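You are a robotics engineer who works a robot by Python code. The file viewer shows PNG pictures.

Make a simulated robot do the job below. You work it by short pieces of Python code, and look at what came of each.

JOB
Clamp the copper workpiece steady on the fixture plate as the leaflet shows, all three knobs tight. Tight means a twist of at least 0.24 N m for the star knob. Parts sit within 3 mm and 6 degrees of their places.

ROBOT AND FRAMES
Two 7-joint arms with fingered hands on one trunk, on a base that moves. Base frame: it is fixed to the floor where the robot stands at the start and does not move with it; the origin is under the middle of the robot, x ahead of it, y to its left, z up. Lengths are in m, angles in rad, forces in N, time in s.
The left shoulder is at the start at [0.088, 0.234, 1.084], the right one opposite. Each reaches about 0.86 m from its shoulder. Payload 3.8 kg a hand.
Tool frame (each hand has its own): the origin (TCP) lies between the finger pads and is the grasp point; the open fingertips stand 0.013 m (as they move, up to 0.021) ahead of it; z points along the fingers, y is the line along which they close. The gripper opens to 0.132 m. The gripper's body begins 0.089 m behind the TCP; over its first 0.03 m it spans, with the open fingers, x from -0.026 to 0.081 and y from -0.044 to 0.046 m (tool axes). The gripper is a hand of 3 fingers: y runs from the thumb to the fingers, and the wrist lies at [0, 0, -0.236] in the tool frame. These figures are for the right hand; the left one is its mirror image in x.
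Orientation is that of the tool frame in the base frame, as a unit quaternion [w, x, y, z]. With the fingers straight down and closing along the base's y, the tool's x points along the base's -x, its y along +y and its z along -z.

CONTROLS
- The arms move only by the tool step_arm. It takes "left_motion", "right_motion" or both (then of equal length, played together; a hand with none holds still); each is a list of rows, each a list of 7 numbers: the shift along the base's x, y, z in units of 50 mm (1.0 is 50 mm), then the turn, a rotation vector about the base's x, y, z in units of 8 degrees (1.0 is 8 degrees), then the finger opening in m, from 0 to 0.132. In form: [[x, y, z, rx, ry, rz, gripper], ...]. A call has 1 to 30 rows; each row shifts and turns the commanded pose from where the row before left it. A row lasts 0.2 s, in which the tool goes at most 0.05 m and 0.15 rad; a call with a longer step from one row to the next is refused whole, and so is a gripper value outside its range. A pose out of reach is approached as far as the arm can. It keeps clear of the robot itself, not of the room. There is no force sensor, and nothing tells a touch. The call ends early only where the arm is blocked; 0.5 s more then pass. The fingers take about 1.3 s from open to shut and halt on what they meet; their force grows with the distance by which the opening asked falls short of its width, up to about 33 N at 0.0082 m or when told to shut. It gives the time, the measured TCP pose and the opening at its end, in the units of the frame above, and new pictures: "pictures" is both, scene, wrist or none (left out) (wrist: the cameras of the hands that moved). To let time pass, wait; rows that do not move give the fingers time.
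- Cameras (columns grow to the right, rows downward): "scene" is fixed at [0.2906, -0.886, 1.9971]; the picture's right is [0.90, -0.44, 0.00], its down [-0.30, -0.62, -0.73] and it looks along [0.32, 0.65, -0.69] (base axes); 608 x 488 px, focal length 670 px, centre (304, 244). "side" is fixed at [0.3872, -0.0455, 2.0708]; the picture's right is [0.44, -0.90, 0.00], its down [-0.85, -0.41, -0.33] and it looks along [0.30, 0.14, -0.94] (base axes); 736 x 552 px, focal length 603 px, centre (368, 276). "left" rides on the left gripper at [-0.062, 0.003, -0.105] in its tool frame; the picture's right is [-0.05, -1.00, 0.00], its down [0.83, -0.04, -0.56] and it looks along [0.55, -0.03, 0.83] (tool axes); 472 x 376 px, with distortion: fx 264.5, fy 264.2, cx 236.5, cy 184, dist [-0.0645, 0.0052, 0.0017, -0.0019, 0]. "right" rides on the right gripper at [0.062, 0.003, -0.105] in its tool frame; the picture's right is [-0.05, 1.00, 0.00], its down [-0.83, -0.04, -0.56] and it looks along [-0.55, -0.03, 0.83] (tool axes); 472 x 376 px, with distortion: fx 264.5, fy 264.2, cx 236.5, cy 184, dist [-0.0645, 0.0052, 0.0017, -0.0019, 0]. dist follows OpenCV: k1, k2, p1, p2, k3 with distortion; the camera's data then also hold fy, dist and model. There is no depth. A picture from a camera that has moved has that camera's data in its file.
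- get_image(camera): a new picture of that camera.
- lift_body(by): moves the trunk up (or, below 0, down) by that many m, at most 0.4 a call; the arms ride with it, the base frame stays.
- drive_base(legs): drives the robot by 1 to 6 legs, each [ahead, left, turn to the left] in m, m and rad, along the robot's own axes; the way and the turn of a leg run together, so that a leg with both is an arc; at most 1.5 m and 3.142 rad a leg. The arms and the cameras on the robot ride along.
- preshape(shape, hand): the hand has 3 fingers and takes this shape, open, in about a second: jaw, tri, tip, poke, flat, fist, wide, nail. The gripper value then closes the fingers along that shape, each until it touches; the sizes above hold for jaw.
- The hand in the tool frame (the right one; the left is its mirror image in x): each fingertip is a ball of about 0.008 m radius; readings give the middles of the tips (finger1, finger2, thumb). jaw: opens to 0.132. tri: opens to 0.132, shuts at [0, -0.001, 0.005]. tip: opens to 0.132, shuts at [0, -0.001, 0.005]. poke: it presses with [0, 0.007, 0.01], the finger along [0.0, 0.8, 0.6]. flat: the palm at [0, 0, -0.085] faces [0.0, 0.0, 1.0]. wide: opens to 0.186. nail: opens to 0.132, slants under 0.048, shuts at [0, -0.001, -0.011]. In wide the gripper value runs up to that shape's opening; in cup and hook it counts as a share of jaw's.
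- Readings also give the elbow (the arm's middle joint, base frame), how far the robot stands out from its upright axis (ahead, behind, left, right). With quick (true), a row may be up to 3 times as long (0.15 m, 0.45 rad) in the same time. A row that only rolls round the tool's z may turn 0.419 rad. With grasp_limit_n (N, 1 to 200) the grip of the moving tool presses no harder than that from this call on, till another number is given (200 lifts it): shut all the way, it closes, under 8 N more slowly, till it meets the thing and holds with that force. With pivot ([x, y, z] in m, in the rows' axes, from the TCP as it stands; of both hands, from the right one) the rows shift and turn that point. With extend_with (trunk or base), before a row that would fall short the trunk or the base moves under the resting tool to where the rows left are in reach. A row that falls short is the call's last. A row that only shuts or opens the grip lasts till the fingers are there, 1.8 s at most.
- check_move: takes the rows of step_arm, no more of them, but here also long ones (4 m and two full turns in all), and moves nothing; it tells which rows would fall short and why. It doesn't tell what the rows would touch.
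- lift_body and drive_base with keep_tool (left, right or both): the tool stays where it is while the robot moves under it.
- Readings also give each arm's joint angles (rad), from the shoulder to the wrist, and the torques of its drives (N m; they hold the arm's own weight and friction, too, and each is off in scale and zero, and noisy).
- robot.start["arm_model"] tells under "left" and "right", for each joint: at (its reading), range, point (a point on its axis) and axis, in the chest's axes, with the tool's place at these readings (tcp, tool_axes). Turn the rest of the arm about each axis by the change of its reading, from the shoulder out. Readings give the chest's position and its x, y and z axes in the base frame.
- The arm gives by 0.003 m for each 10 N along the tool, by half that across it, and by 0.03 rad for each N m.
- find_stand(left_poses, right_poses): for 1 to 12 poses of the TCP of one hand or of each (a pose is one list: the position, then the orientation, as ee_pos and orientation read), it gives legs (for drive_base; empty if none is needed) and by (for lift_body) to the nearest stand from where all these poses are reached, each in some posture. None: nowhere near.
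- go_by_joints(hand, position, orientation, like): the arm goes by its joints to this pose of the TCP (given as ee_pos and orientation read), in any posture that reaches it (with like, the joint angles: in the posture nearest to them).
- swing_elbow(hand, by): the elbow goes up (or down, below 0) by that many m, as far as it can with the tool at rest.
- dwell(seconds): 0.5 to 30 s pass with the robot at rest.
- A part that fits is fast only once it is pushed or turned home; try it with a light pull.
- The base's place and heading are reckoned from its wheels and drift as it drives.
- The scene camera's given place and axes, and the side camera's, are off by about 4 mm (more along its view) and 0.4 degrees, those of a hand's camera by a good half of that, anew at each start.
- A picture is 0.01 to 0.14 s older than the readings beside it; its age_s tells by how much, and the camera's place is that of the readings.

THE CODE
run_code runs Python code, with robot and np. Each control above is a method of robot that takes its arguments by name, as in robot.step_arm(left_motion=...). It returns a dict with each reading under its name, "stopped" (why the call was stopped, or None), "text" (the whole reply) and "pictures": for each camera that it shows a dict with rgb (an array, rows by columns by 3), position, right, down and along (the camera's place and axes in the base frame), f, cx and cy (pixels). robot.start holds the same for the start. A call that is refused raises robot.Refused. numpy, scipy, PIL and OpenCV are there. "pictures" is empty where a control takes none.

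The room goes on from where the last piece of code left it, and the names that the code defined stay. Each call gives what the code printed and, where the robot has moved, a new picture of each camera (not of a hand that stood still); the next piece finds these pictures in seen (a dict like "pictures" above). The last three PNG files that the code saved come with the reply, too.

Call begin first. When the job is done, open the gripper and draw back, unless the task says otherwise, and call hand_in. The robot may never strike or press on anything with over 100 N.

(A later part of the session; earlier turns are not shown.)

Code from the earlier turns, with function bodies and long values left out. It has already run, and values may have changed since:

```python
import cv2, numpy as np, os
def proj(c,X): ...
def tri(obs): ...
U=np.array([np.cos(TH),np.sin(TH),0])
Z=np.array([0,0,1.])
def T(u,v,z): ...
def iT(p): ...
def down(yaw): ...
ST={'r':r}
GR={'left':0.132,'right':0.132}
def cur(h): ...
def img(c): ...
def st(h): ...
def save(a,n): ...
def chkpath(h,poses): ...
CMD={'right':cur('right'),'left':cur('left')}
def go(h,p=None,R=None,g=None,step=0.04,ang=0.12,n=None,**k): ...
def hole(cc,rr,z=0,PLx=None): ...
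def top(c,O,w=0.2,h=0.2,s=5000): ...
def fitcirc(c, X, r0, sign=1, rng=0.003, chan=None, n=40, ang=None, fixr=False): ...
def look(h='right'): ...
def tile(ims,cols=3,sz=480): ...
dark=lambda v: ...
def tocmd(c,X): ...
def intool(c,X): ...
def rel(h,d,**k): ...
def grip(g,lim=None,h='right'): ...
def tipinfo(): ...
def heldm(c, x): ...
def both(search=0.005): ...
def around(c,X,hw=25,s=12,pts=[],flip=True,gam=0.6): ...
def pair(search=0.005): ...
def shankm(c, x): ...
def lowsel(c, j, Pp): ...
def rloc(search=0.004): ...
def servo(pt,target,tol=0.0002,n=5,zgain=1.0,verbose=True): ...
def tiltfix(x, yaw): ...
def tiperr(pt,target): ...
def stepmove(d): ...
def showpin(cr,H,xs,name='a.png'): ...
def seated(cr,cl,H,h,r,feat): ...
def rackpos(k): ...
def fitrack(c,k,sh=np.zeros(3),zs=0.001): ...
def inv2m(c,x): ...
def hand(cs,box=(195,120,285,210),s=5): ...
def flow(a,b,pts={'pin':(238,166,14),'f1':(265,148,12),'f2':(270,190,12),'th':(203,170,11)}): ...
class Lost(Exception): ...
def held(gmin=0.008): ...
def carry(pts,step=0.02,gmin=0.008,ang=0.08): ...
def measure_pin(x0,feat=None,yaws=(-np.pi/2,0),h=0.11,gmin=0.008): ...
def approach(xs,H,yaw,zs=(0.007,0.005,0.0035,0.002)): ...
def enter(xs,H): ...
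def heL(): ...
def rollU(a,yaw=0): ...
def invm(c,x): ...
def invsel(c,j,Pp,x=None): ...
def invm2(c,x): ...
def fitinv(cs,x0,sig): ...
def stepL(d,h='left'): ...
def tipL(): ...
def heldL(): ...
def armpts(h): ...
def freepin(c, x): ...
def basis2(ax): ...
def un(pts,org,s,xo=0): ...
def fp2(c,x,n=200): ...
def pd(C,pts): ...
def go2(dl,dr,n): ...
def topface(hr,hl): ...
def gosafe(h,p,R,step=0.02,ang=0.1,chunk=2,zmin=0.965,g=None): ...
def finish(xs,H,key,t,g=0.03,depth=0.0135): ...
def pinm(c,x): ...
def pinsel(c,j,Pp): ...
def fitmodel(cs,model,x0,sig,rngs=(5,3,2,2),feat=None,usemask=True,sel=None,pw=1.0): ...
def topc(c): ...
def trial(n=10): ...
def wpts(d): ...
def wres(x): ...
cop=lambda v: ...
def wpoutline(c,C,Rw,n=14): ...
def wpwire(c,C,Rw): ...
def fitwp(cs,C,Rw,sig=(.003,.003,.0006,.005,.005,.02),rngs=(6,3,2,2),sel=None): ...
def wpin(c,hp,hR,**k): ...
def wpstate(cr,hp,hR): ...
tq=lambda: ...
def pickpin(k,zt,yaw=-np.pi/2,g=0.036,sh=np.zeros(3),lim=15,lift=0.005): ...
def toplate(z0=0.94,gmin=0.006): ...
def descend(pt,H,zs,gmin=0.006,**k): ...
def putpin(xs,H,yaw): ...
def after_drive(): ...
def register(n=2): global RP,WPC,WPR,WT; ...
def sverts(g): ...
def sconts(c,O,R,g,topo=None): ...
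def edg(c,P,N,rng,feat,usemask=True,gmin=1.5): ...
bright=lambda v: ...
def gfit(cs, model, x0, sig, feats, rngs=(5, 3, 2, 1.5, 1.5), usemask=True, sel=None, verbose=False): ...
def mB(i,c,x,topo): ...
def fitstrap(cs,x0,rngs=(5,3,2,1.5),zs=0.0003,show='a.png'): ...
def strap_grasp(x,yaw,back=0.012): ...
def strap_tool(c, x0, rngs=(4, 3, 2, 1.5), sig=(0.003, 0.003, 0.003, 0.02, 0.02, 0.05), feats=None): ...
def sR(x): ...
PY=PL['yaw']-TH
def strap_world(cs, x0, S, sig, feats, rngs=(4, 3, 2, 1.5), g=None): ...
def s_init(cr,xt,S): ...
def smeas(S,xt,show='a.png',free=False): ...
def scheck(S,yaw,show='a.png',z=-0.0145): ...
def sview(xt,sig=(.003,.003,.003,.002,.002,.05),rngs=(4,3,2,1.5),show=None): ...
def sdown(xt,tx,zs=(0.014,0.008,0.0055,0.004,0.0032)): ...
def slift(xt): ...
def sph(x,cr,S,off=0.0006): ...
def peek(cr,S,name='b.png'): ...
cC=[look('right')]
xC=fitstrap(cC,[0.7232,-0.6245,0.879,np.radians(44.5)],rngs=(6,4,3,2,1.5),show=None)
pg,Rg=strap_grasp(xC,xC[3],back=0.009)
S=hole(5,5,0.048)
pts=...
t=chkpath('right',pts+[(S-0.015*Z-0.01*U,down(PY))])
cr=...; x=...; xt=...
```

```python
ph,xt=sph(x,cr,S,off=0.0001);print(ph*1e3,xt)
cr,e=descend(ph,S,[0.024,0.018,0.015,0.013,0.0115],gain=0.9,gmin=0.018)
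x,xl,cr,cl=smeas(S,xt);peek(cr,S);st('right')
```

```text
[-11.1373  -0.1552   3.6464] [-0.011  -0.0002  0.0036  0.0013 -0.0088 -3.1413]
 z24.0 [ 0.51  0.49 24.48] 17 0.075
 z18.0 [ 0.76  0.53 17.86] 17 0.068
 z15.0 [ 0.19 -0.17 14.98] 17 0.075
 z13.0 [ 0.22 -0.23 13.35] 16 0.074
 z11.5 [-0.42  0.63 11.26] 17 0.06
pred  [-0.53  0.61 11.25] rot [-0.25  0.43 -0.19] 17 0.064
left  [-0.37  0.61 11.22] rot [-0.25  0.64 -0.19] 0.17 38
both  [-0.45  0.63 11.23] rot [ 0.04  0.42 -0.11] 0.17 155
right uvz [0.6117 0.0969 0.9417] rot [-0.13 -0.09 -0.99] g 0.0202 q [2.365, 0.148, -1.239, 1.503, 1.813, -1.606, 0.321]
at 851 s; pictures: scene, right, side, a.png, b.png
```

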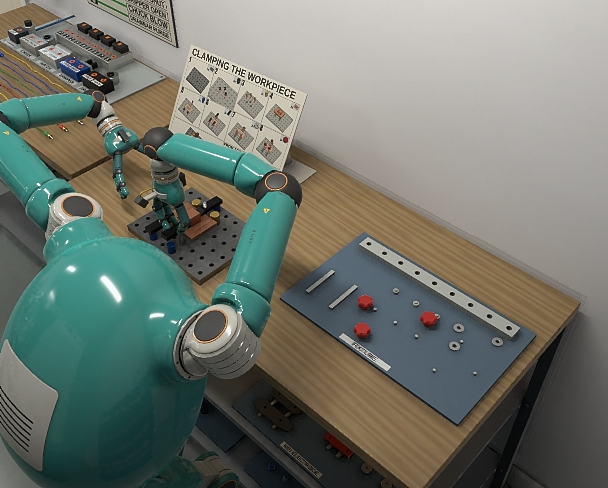

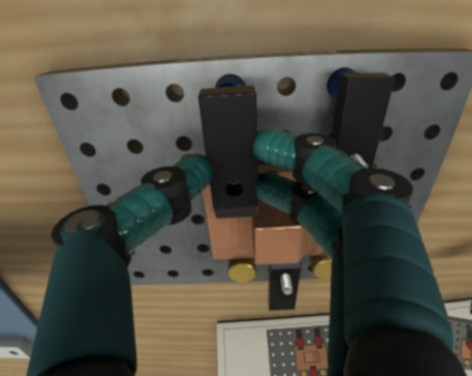

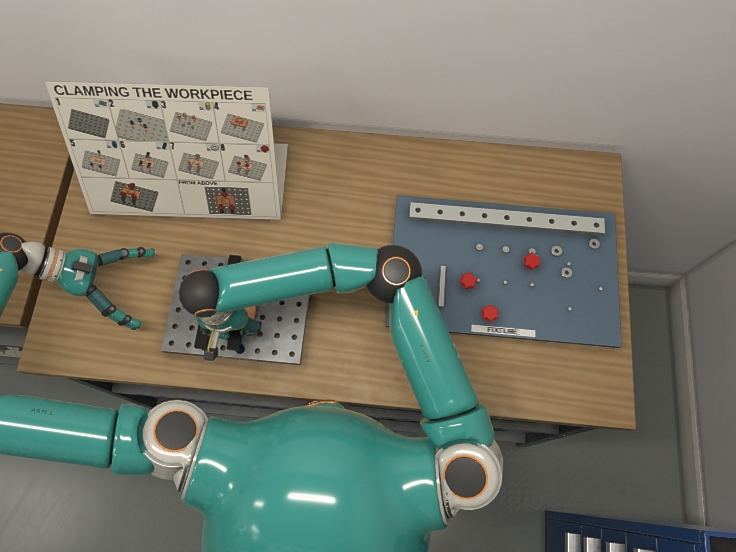

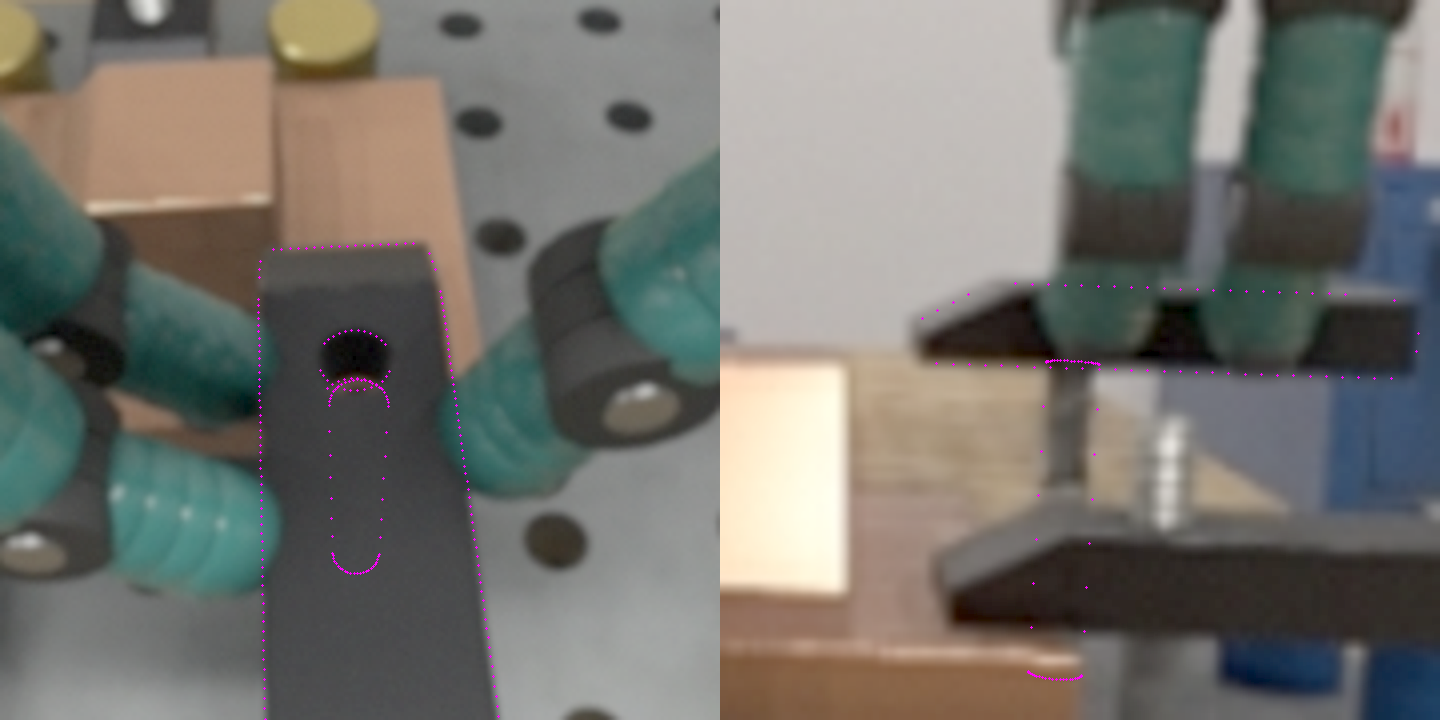

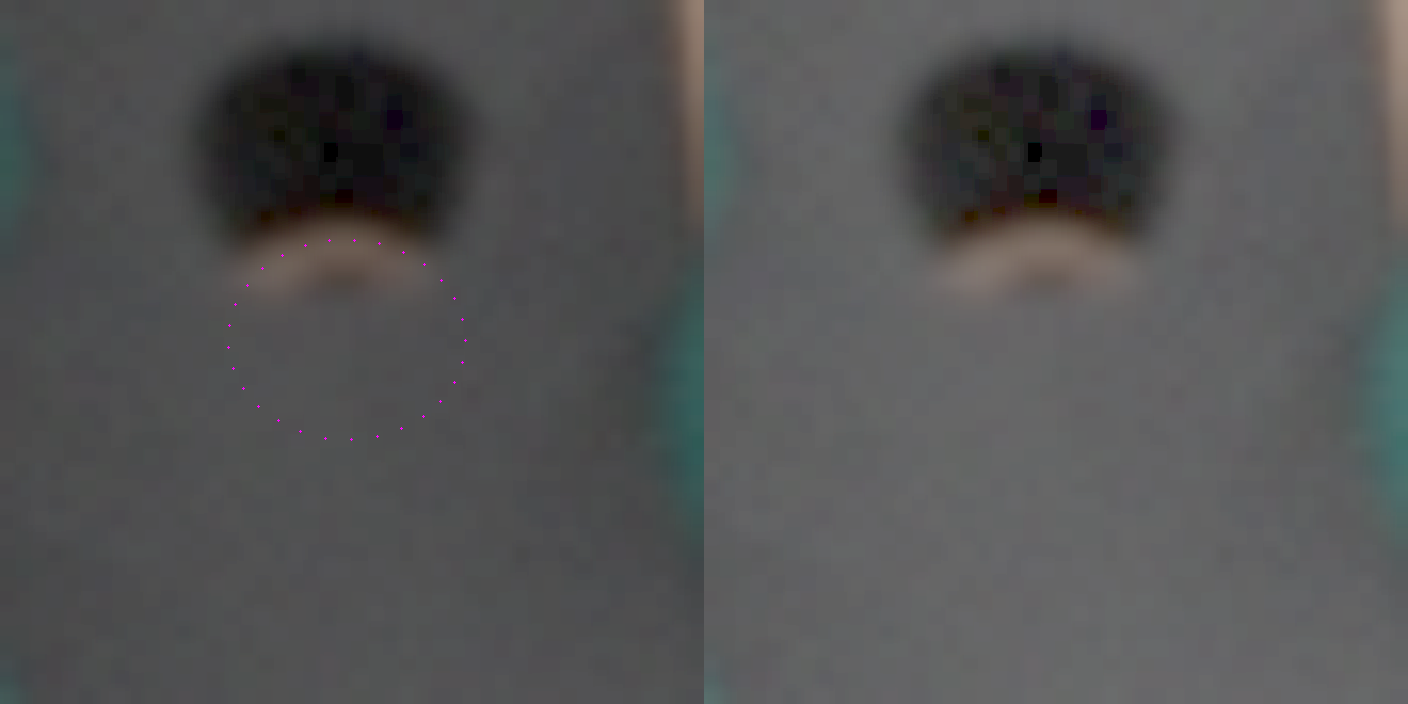

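```python
cr,e=descend(ph,S,[0.010,0.0085,0.0065,0.004],gain=0.6,gmin=0.018)
xt2=sview(xt,sig=(.003,.003,.003,.04,.04,.05));peek(cr,S)
if abs(e[2]-4)<1.2 and abs(xt2[2]-xt[2])<0.002:
    cr,e=descend(ph,S,[0.0,-0.004,-0.008,-0.011,-0.0125],gain=0.5,gmin=0.018)
x,xl,cr,cl=smeas(S,xt);tipinfo()
```

```text
z10.0 [-0.06  0.57  9.83] 17 0.076
 z8.5 [-0.09 -0.38  8.22] 17 0.068
 z6.5 [-0.06 -0.32  6.68] 17 0.076
 z4.0 [-0.05 -0.27  4.07] 17 0.071
[-10.8  -0.1   3.3] [  -0.    0. -180.] 0.11 110 z 0.9334 0.9347 [20.13  8.7   7.24 -4.08]
 z0.0 [ 0.03 -0.17 -0.03] 14 0.071
 z-4.0 [-0.02 -0.12 -4.18] 13 0.083
 z-8.0 [ 0.14 -0.29 -8.02] 13 0.063
 z-11.0 [  0.21  -0.23 -11.29] 13 0.086
 z-12.5 [  0.22  -0.19 -12.14] 13 0.073
pred  [  0.12  -0.19 -12.14] rot [-0.23  0.44 -0.19] 13 0.072
left  [-0.21 -0.19 -8.57] rot [-0.23  0.68 -0.19] 0.2 38
both  [-0.75  0.22 -9.41] rot [-1.01  2.55 -0.56] 0.23 139
g 0.0202 tips [[12.4, 16.3, 4.7], [-11.9, 16.9, 5.5], [-0.1, -18.6, 3.8]] err (array([-1. , -2.1,  1.1]), array([-0.13, -0.09, -0.13]))
at 858 s; pictures: scene, right, side, b.png, a.png
```

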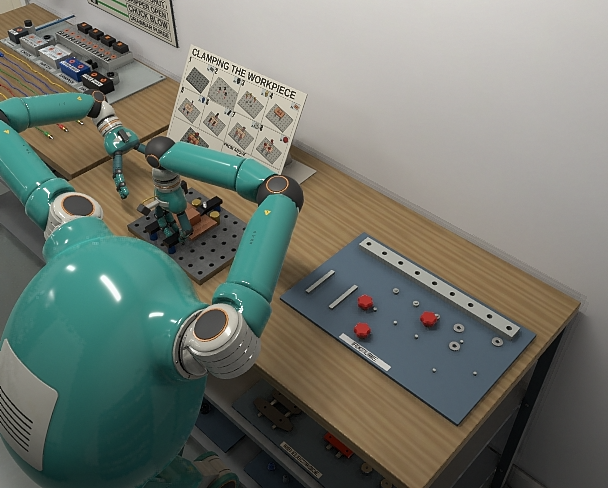

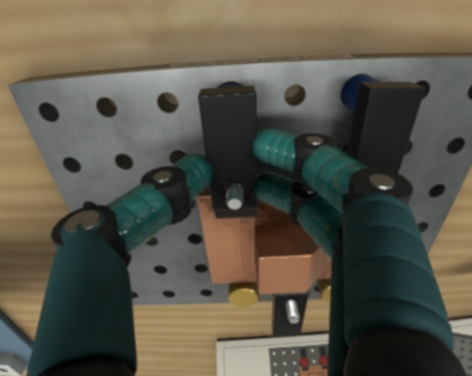

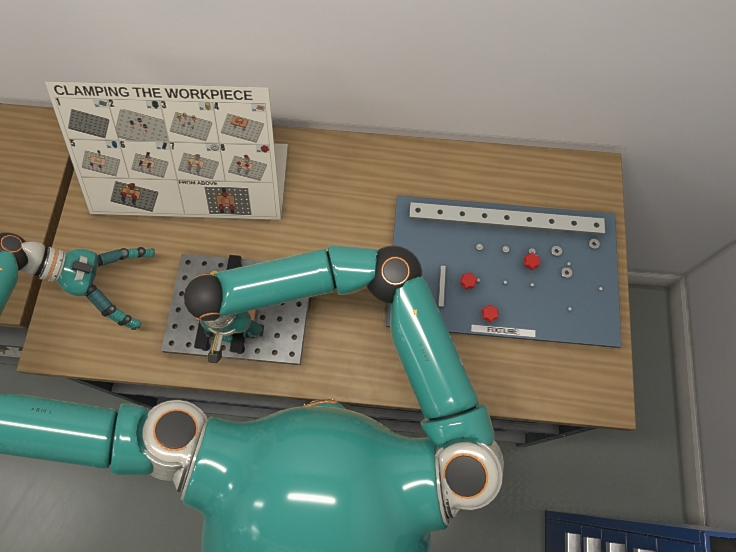

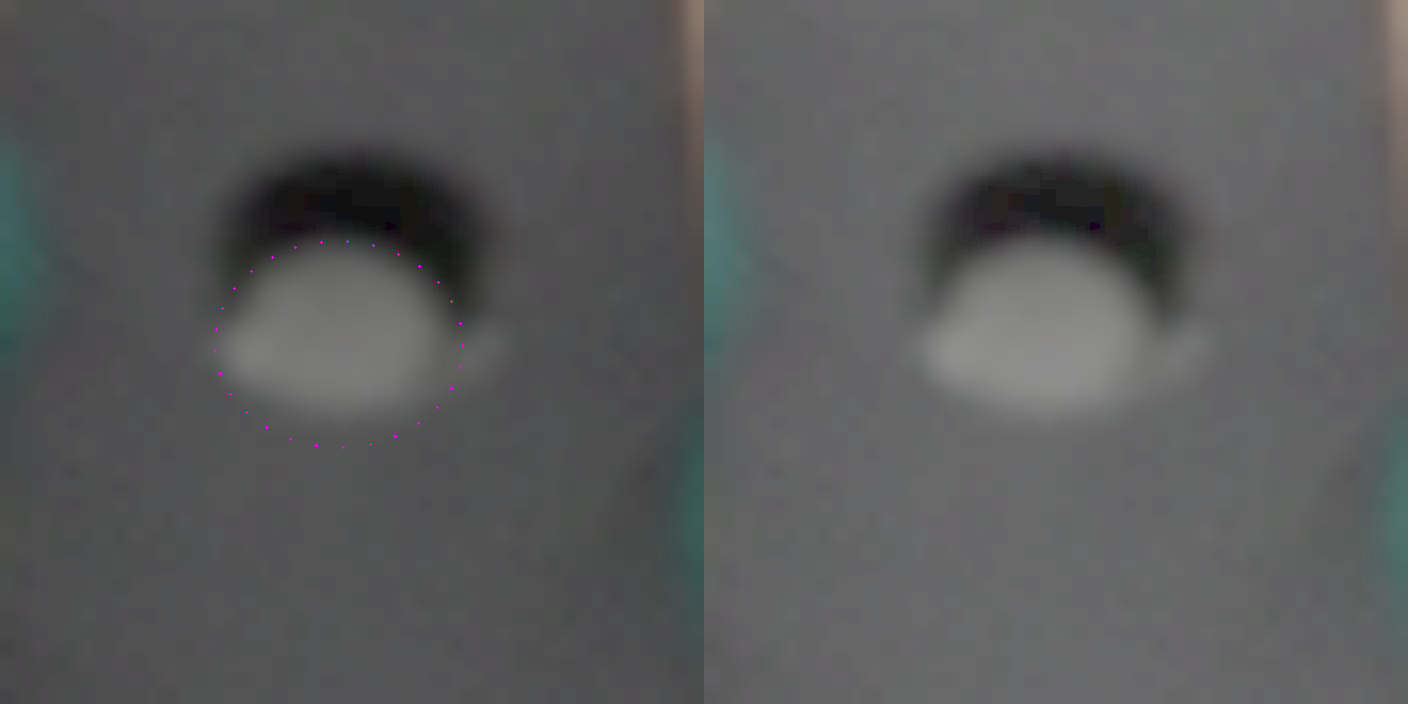

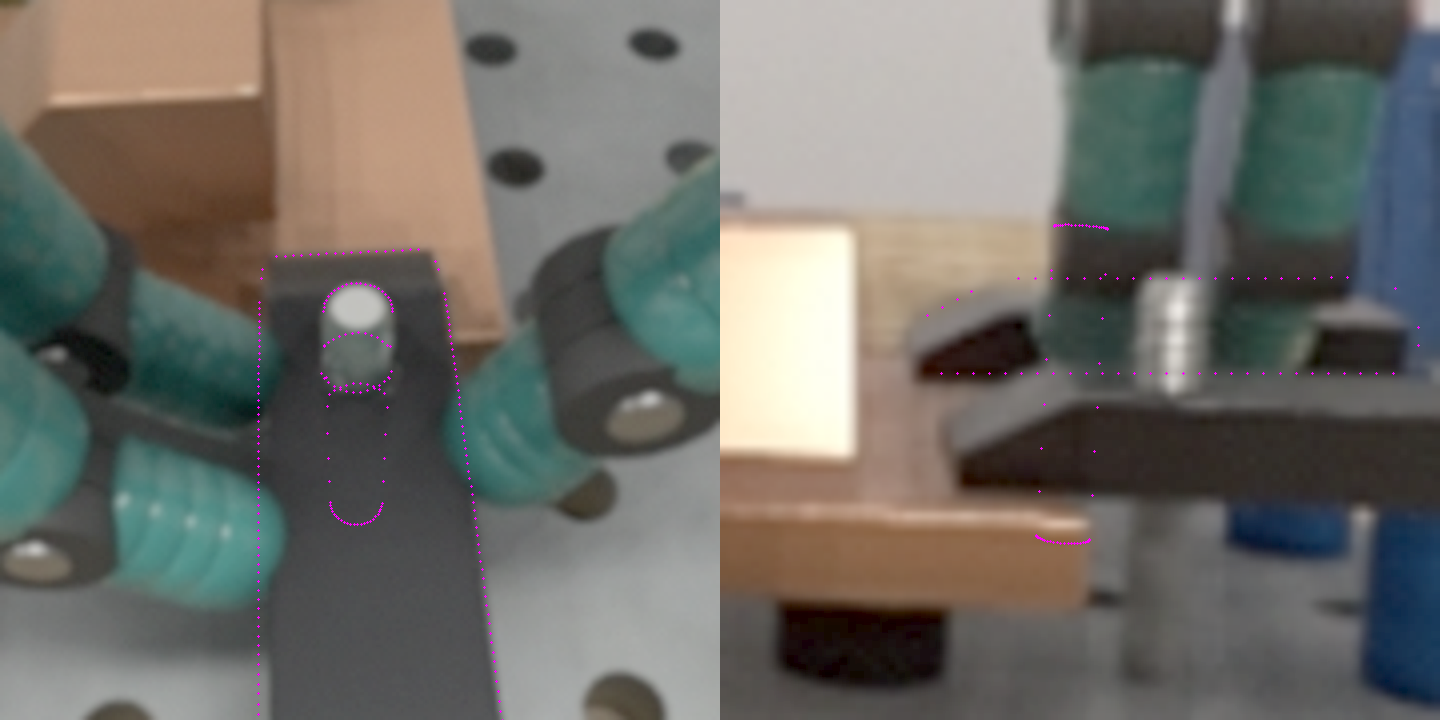

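```python
stepmove(-0.001*Z)
grip(0.029);robot.dwell(seconds=0.5);tipinfo()
rel('right',0.025*Z,step=0.005);grip(0.06);rel('right',0.02*Z,step=0.01);robot.dwell(seconds=0.5)
def scheckR(cr,S,yaw,z=-0.0135):
    cr['name']='right'
    x,e,n,P=strap_world([cr],[0,0,z,0,0,yaw],S,[.001,.001,.0003,.002,.002,.08],lambda i,j:[dark,'','',''][j],rngs=(5,4,3,2,1.5))
    print('strap',(x[:3]*1e3).round(2),np.degrees(x[3:6]).round(2),round(e,2),n,len(cr['det']))
    return x,P[0]
STUD=[((4,2),np.pi),((3,5),0),((5,5),0)]
go('right',hole(4,4,0.13),down(PY),g=0.12);robot.dwell(seconds=0.5)
cr=rloc();Ps=[scheckR(cr,hole(*k,0.048),y)[1] for k,y in STUD]
save(around(cr,hole(4,3.8,0.03),130,4,np.vstack(Ps)),'a.png')
```

```text
g 0.0272 tips [[11.0, 22.2, 4.3], [-12.1, 22.0, 4.8], [-0.2, -23.1, 4.5]] err (array([-1. , -2.6,  0.2]), array([-0.13, -0.09, -0.13]))
strap [  0.63  -0.32 -13.71] [ -0.    -0.01 179.31] 0.33 66 26
strap [  0.33   0.49 -13.88] [ 0.05 -0.01 -0.48] 0.21 99 26
strap [ -0.72  -0.81 -13.68] [-0.02  0.   -0.46] 0.11 103 26
at 866 s; pictures: scene, right, side, a.png
```

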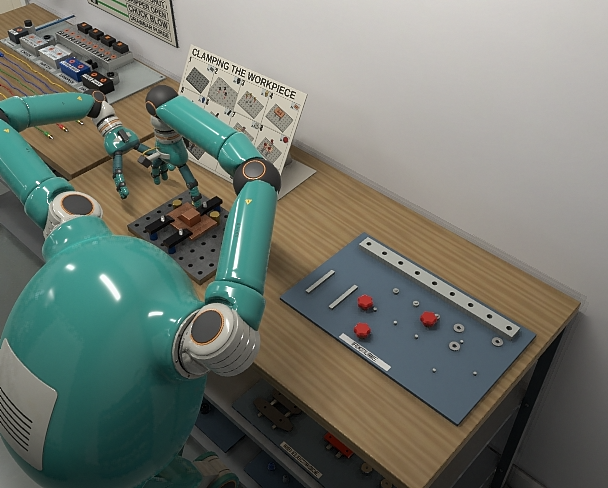

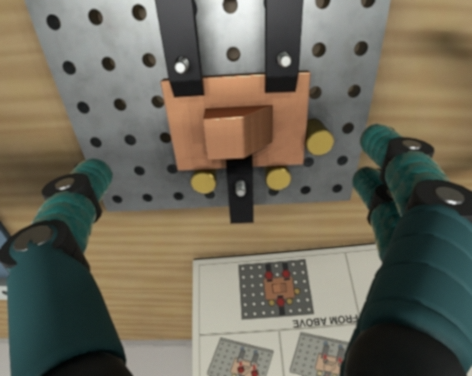

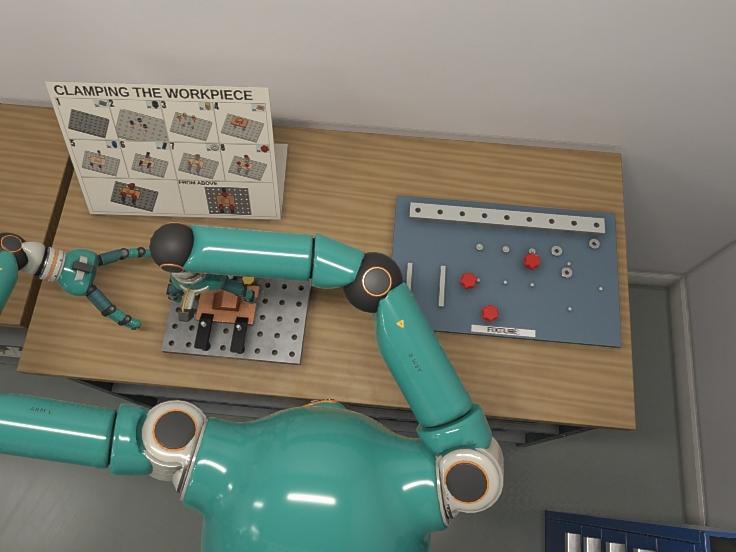

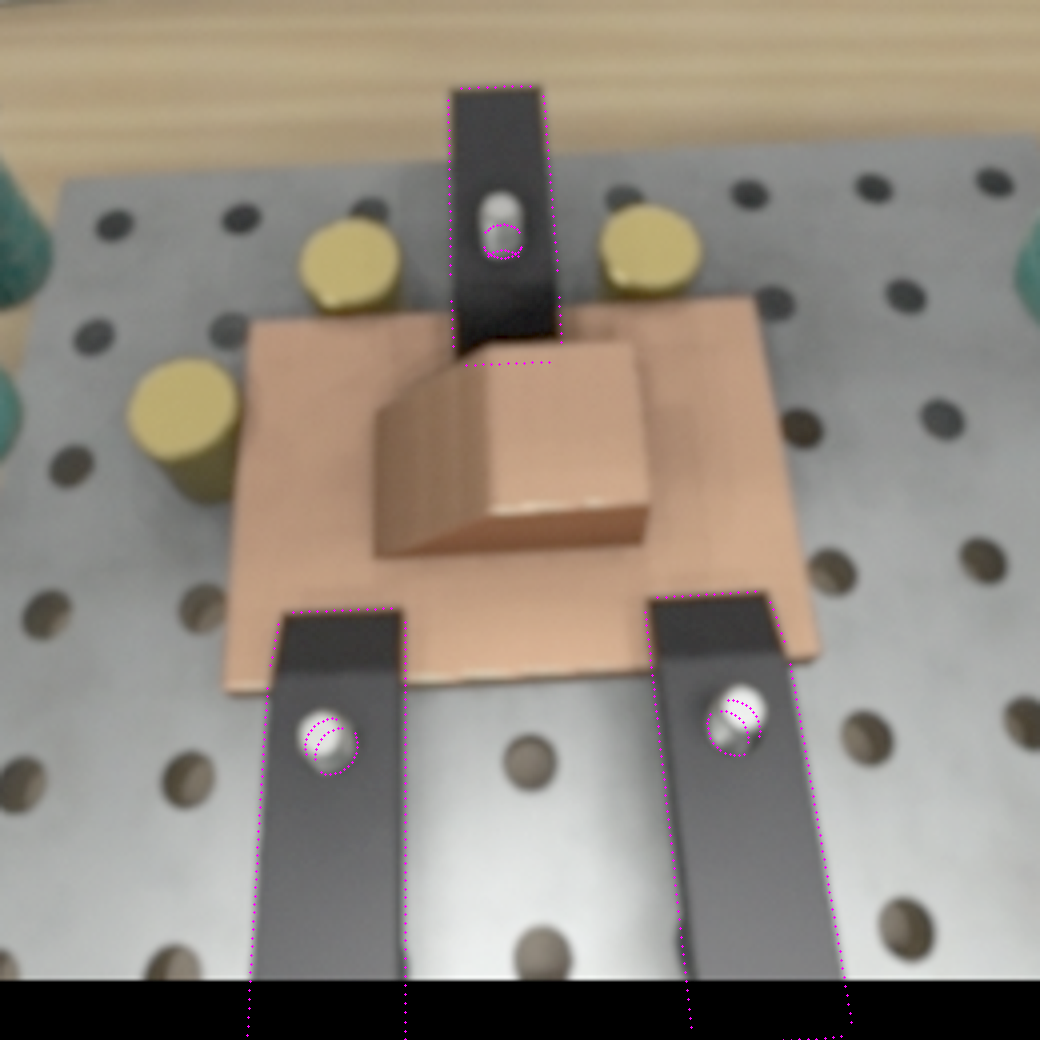

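```python
go('right',hole(2,3,0.10),down(-np.pi/2),g=0.06)
ST['r']=robot.preshape(shape='nail',hand='right');GR['right']=ST['r']['right_gripper_width'];print(GR)
ims=[]
for g in (0.046,0.034,0.024):
    grip(g);robot.dwell(seconds=0.5);tipinfo();cl=pair();cr=cl['cr'];print(len(cr['det']),cr['e'])
    gy,gz=np.meshgrid(np.arange(-40,41,10)*1e-3,np.arange(-30,11,10)*1e-3);G=np.c_[0*gy.ravel(),gy.ravel(),gz.ravel()]
    ims.append(np.hstack([around(cl,cr['tp']+cr['tR'].apply([0,0,-0.015]),50,6,proj(cl,cr['tp']+cr['tR'].apply(G))),around(cr,cr['tp']+cr['tR'].apply([0,0,-0.01]),100,3,[])]))
save(np.vstack(ims[1:]),'a.png');save(ims[0],'b.png')
```

```text
{'left': 0.132, 'right': 0.1316}
g 0.0437 tips [[12.2, 29.3, -11.5], [-12.1, 29.1, -11.6], [0.0, -31.0, -12.2]] err (array([-2. , -5. ,  1.7]), array([0.  , 0.  , 3.17]))
13 0.05361379717472031
g 0.0333 tips [[11.8, 24.6, -10.0], [-12.3, 25.0, -11.0], [0.3, -26.3, -11.4]] err (array([-2. , -5. ,  1.7]), array([0.  , 0.  , 3.17]))
12 0.045196887987765604
g 0.0239 tips [[11.4, 20.1, -10.7], [-12.5, 19.7, -10.7], [-0.2, -20.9, -11.0]] err (array([-2. , -5. ,  1.7]), array([0.  , 0.  , 3.17]))
14 0.04621759931248196
at 876 s; pictures: scene, right, side, a.png, b.png
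```

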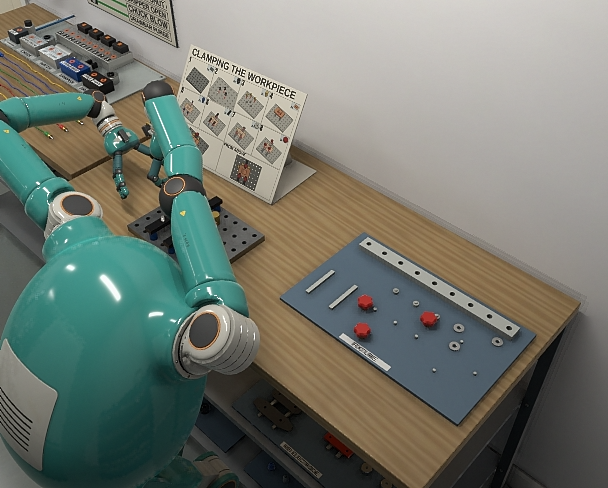

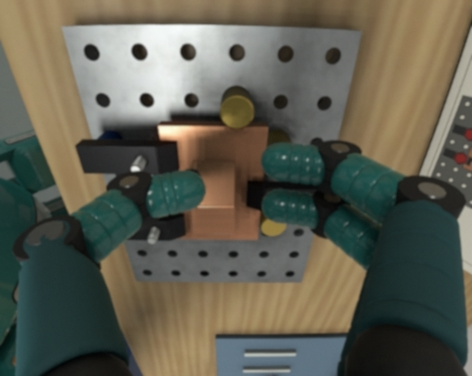

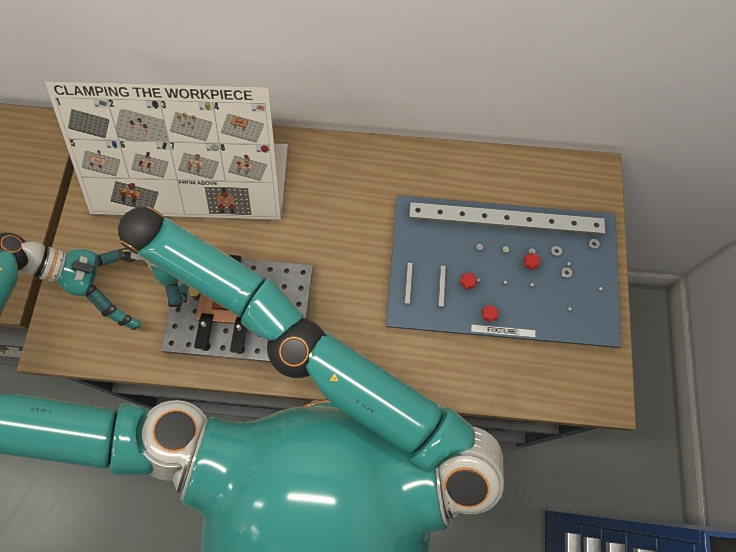

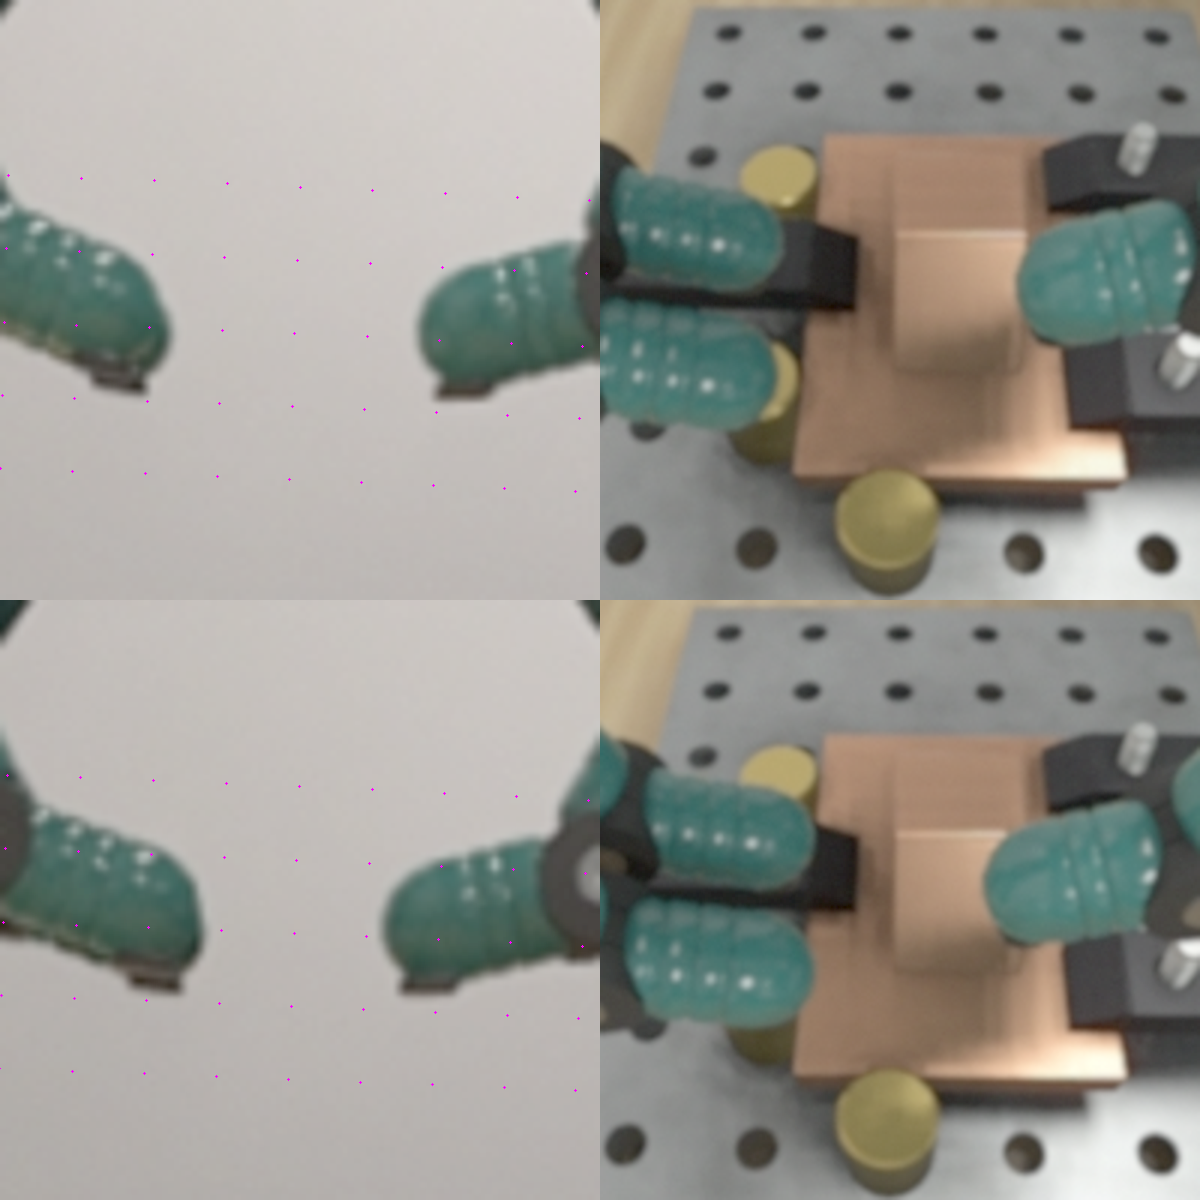

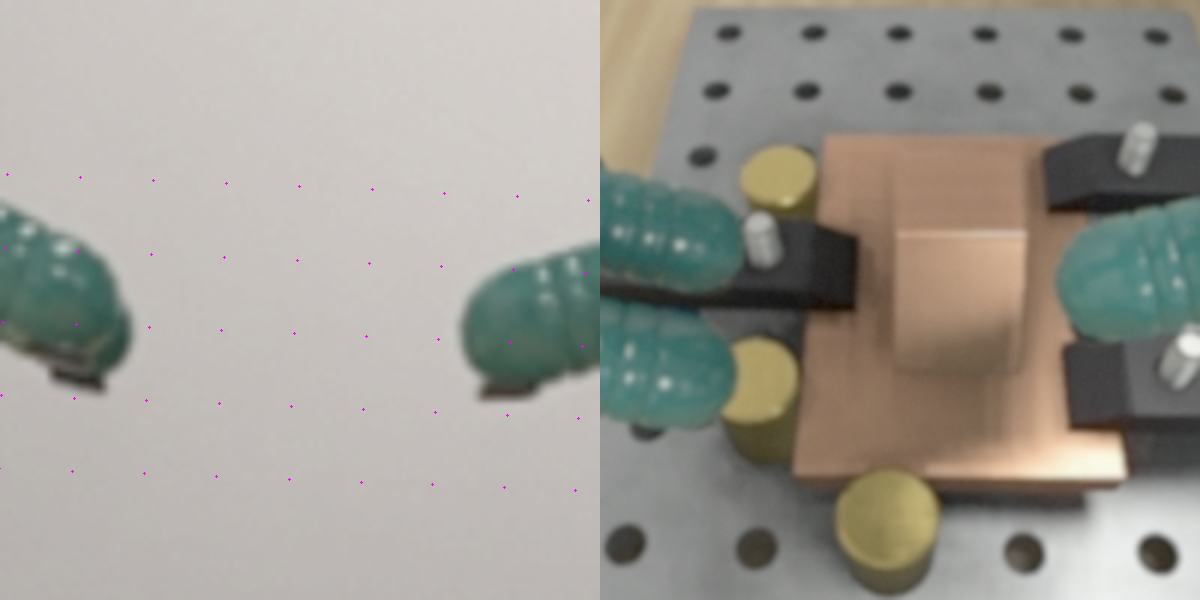

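```python
CMD['right']=cur('right')
go('right',T(0.68,0.08,1.0),down(-np.pi/2),g=0.09)
go('right',T(0.72,-0.25,0.98),down(-1.2))
cW=[]
for p,y in ((T(0.84,-0.585,0.93),-np.pi/2),(T(0.85,-0.58,0.925),-0.5),(T(0.86,-0.57,0.925),0.4)):
    t=chkpath('right',[(p,down(y))]);print(t)
    if 'fall short' in t: continue
    go('right',p,down(y));robot.dwell(seconds=0.5);cW.append(look('right'));st('right')
save(tile([top(c,T(0.845,-0.57,0.873),0.16,0.16,4000) for c in cW],3,640),'a.png')
```

```text
every row is in reach
right uvz [ 0.8402 -0.5853  0.9287] rot [  0.27   0.08 -89.63] g 0.0888 q [1.874, 1.602, -1.304, 1.354, 1.772, -1.628, 0.188]
every row is in reach
right uvz [ 0.8498 -0.5793  0.9249] rot [  0.     0.   -28.37] g 0.0888 q [1.796, 1.553, -1.225, 1.325, 1.735, -1.632, -0.873]
every row is in reach
right uvz [ 0.858  -0.569   0.9243] rot [-0.02 -0.11 23.14] g 0.0888 q [1.848, 1.525, -1.257, 1.3, 1.738, -1.641, -1.761]
at 888 s; pictures: scene, right, side, a.png
```

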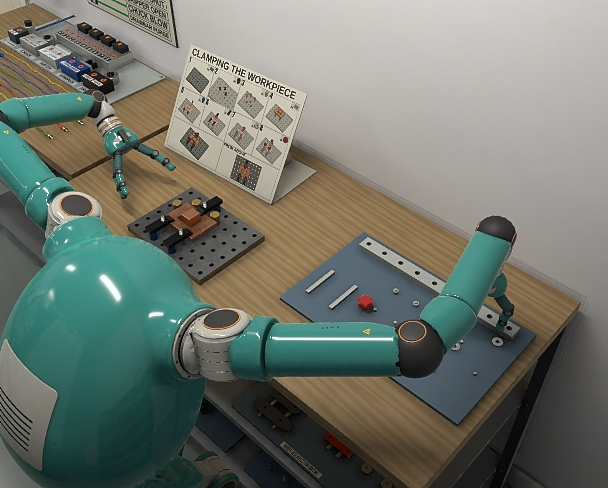

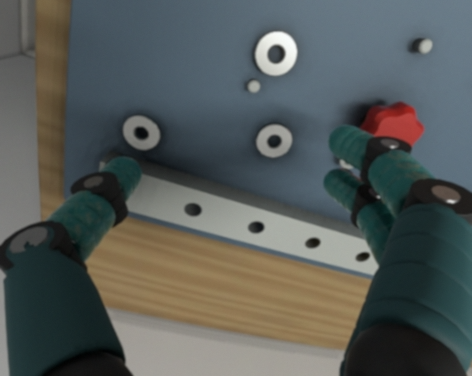

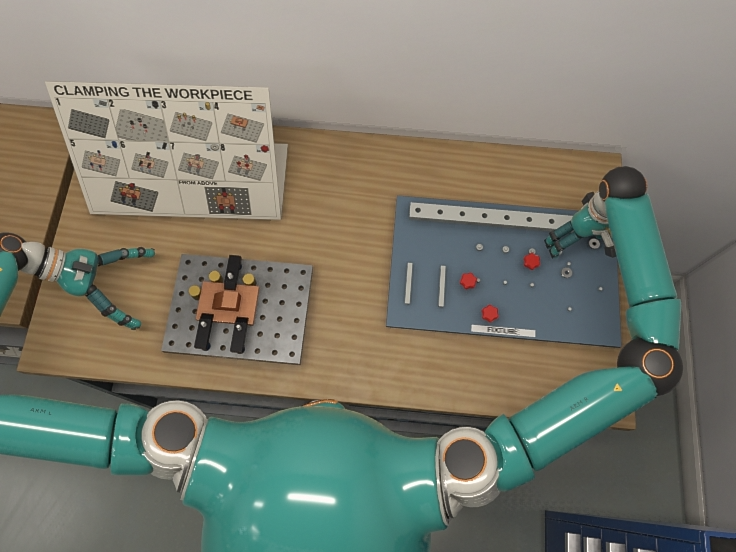

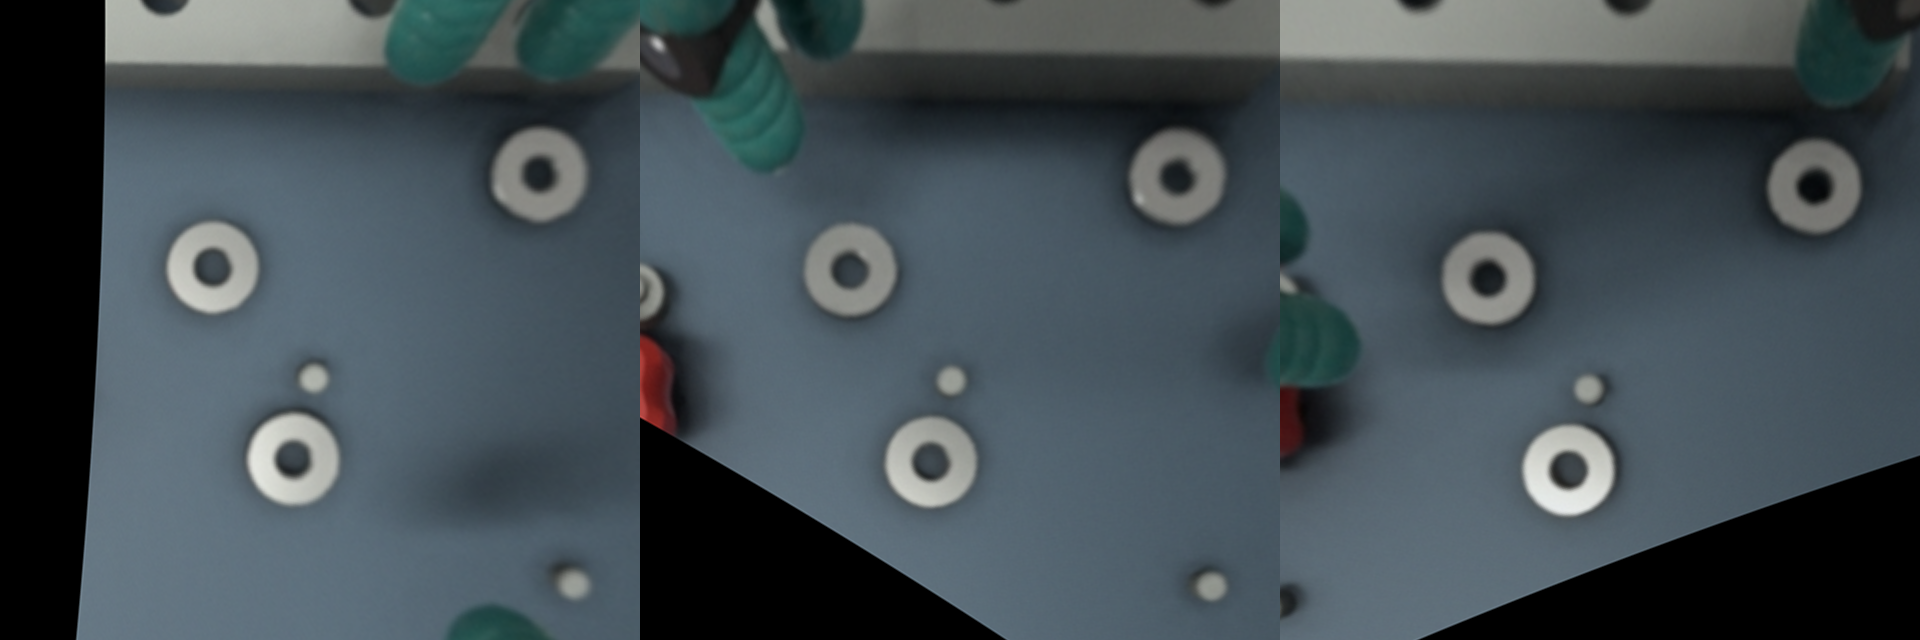

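```python
gray=lambda G:G.mean(-1)
W0=[(0.810,-0.563),(0.857,-0.543),(0.881,-0.625)]
WS=[]
for w in W0:
    obs=[];rr=[]
    for c in cW:
        a=fitcirc(c,T(*w,0.873),0.0115,sign=-1,chan=gray,rng=0.004)
        b=fitcirc(c,a[0],0.0047,sign=1,chan=gray,rng=0.002)
        obs.append((c,proj(c,a[0])[0]));rr.append((round(a[1]*1e3,2),round(b[1]*1e3,2),iT(a[0])[:2].round(4)))
    X,e=tri(obs);print(iT(X),e,rr);WS.append(np.mean([r[2] for r in rr],0))
cs=img('side');save(np.hstack([top(cs,T(0.80,-0.50,0.875),0.34,0.28,2500),top(cC[0],T(0.80,-0.50,0.875),0.34,0.28,2500)]),'a.png')
```

```text
[ 0.809  -0.5628  0.8728] [0.0013, 0.0005, 0.0017] [(np.float64(11.32), np.float64(4.66), array([ 0.8102, -0.5634])), (np.float64(11.26), np.float64(4.78), array([ 0.8095, -0.5628])), (np.float64(11.29), np.float64(4.79), array([ 0.8074, -0.5622]))]
[ 0.8571 -0.5426  0.8727] [0.0012, 0.0005, 0.0017] [(np.float64(11.27), np.float64(4.8), array([ 0.8581, -0.5432])), (np.float64(11.38), np.float64(4.67), array([ 0.8575, -0.5426])), (np.float64(11.48), np.float64(4.49), array([ 0.8554, -0.5421]))]
[ 0.8806 -0.6246  0.8722] [0.0012, 0.0006, 0.0017] [(np.float64(11.62), np.float64(4.39), array([ 0.8814, -0.6249])), (np.float64(11.75), np.float64(4.29), array([ 0.8808, -0.6244])), (np.float64(11.6), np.float64(4.41), array([ 0.8784, -0.6237]))]
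at 888 s; pictures: a.png
```

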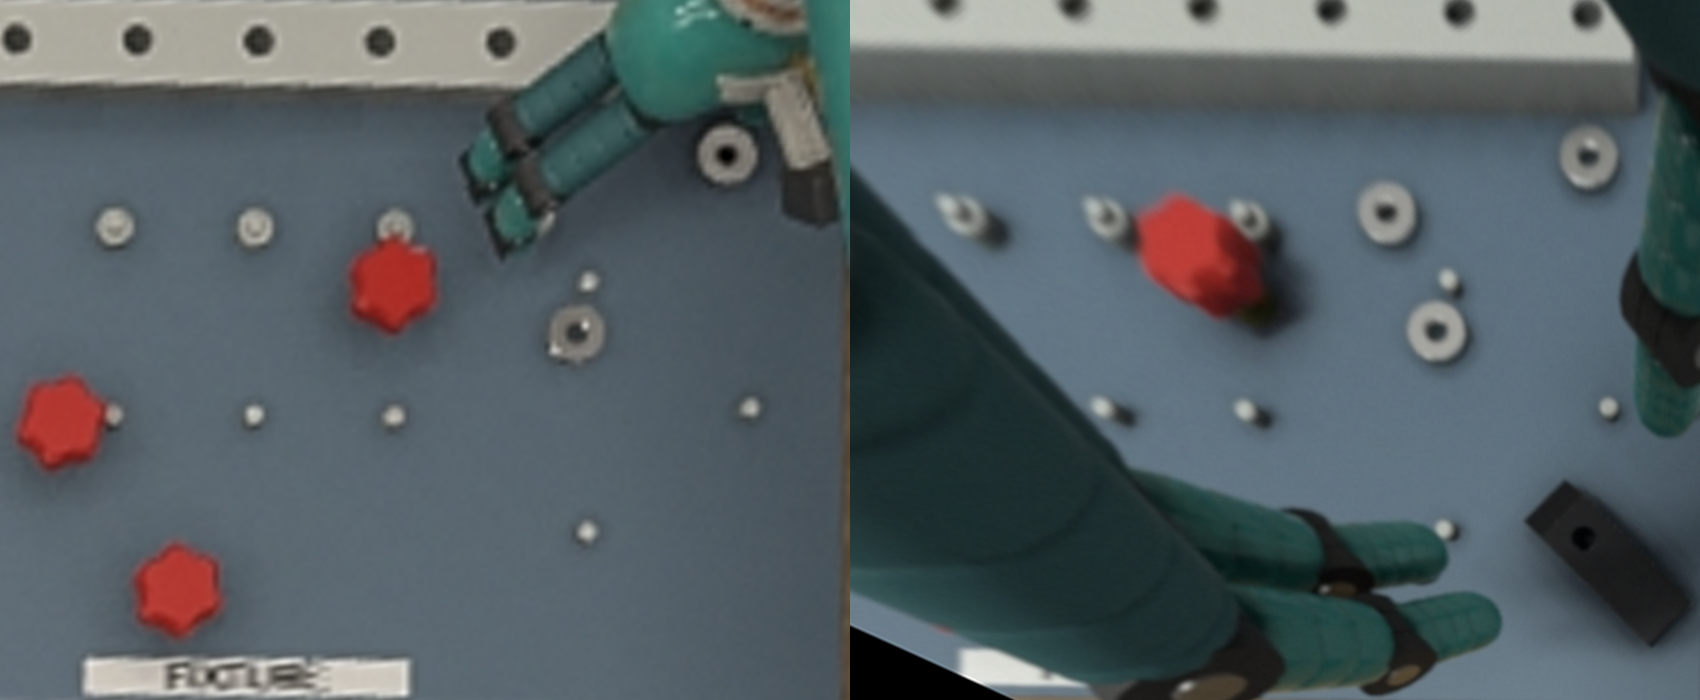

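```python
RW=0.0113
def wview(wt,show=None,rng=0.004,verbose=True):
    # washer lying level; wt = top centre in tool frame (z taken as given)
    c=look('right');X=c['tp']+c['tR'].apply(wt)
    a=fitcirc(c,X,RW,sign=-1,chan=gray,rng=rng);b=fitcirc(c,a[0],0.0047,sign=1,chan=gray,rng=0.002)
    w=intool(c,b[0])
    if verbose: print('outer',(intool(c,a[0])*1e3).round(1),round(a[1]*1e3,2),'hole',(w*1e3).round(1),round(b[1]*1e3,2),'z',round(CMD['right'][0][2],4),round(cur('right')[0][2],4),tq()[:4])
    if show:
        th=np.linspace(0,6.28,40);D=np.c_[np.cos(th),np.sin(th),0*th]
        save(around(c,X,110,4,np.vstack([proj(c,a[0]+a[1]*D),proj(c,b[0]+b[1]*D)])),show)
    return w
def whover(w,yaw,g=0.034):
    R=down(yaw);p=T(w[0],w[1],0)-R.apply([0,0.0007,0])
    t=chkpath('right',[(p+0.92*Z,R),(p+0.866*Z,R)]);print(t)
    if 'fall short' in t: raise Lost('reach')
    go('right',p+0.92*Z,R,g=g);go('right',p+0.893*Z,step=0.01);robot.dwell(seconds=0.5)
    return wview(np.array([0,0.0007,0.893-0.8722]),show='a.png',rng=0.005)
wt=whover((0.809,-0.5628),0.45);tipinfo()
```

```text
every row is in reach
outer [-1.9 -0.  20.8] 11.82 hole [-1.9 -0.  20.8] 4.68 z 0.893 0.8922 [13.85  8.95  6.93 -4.25]
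g 0.0348 tips [[12.0, 24.9, -11.1], [-12.3, 24.7, -11.6], [0.1, -26.4, -11.3]] err (array([-1.2,  0.8, -0.8]), array([-0.22, -0.24,  0.08]))
at 890 s; pictures: scene, right, side, a.png
```

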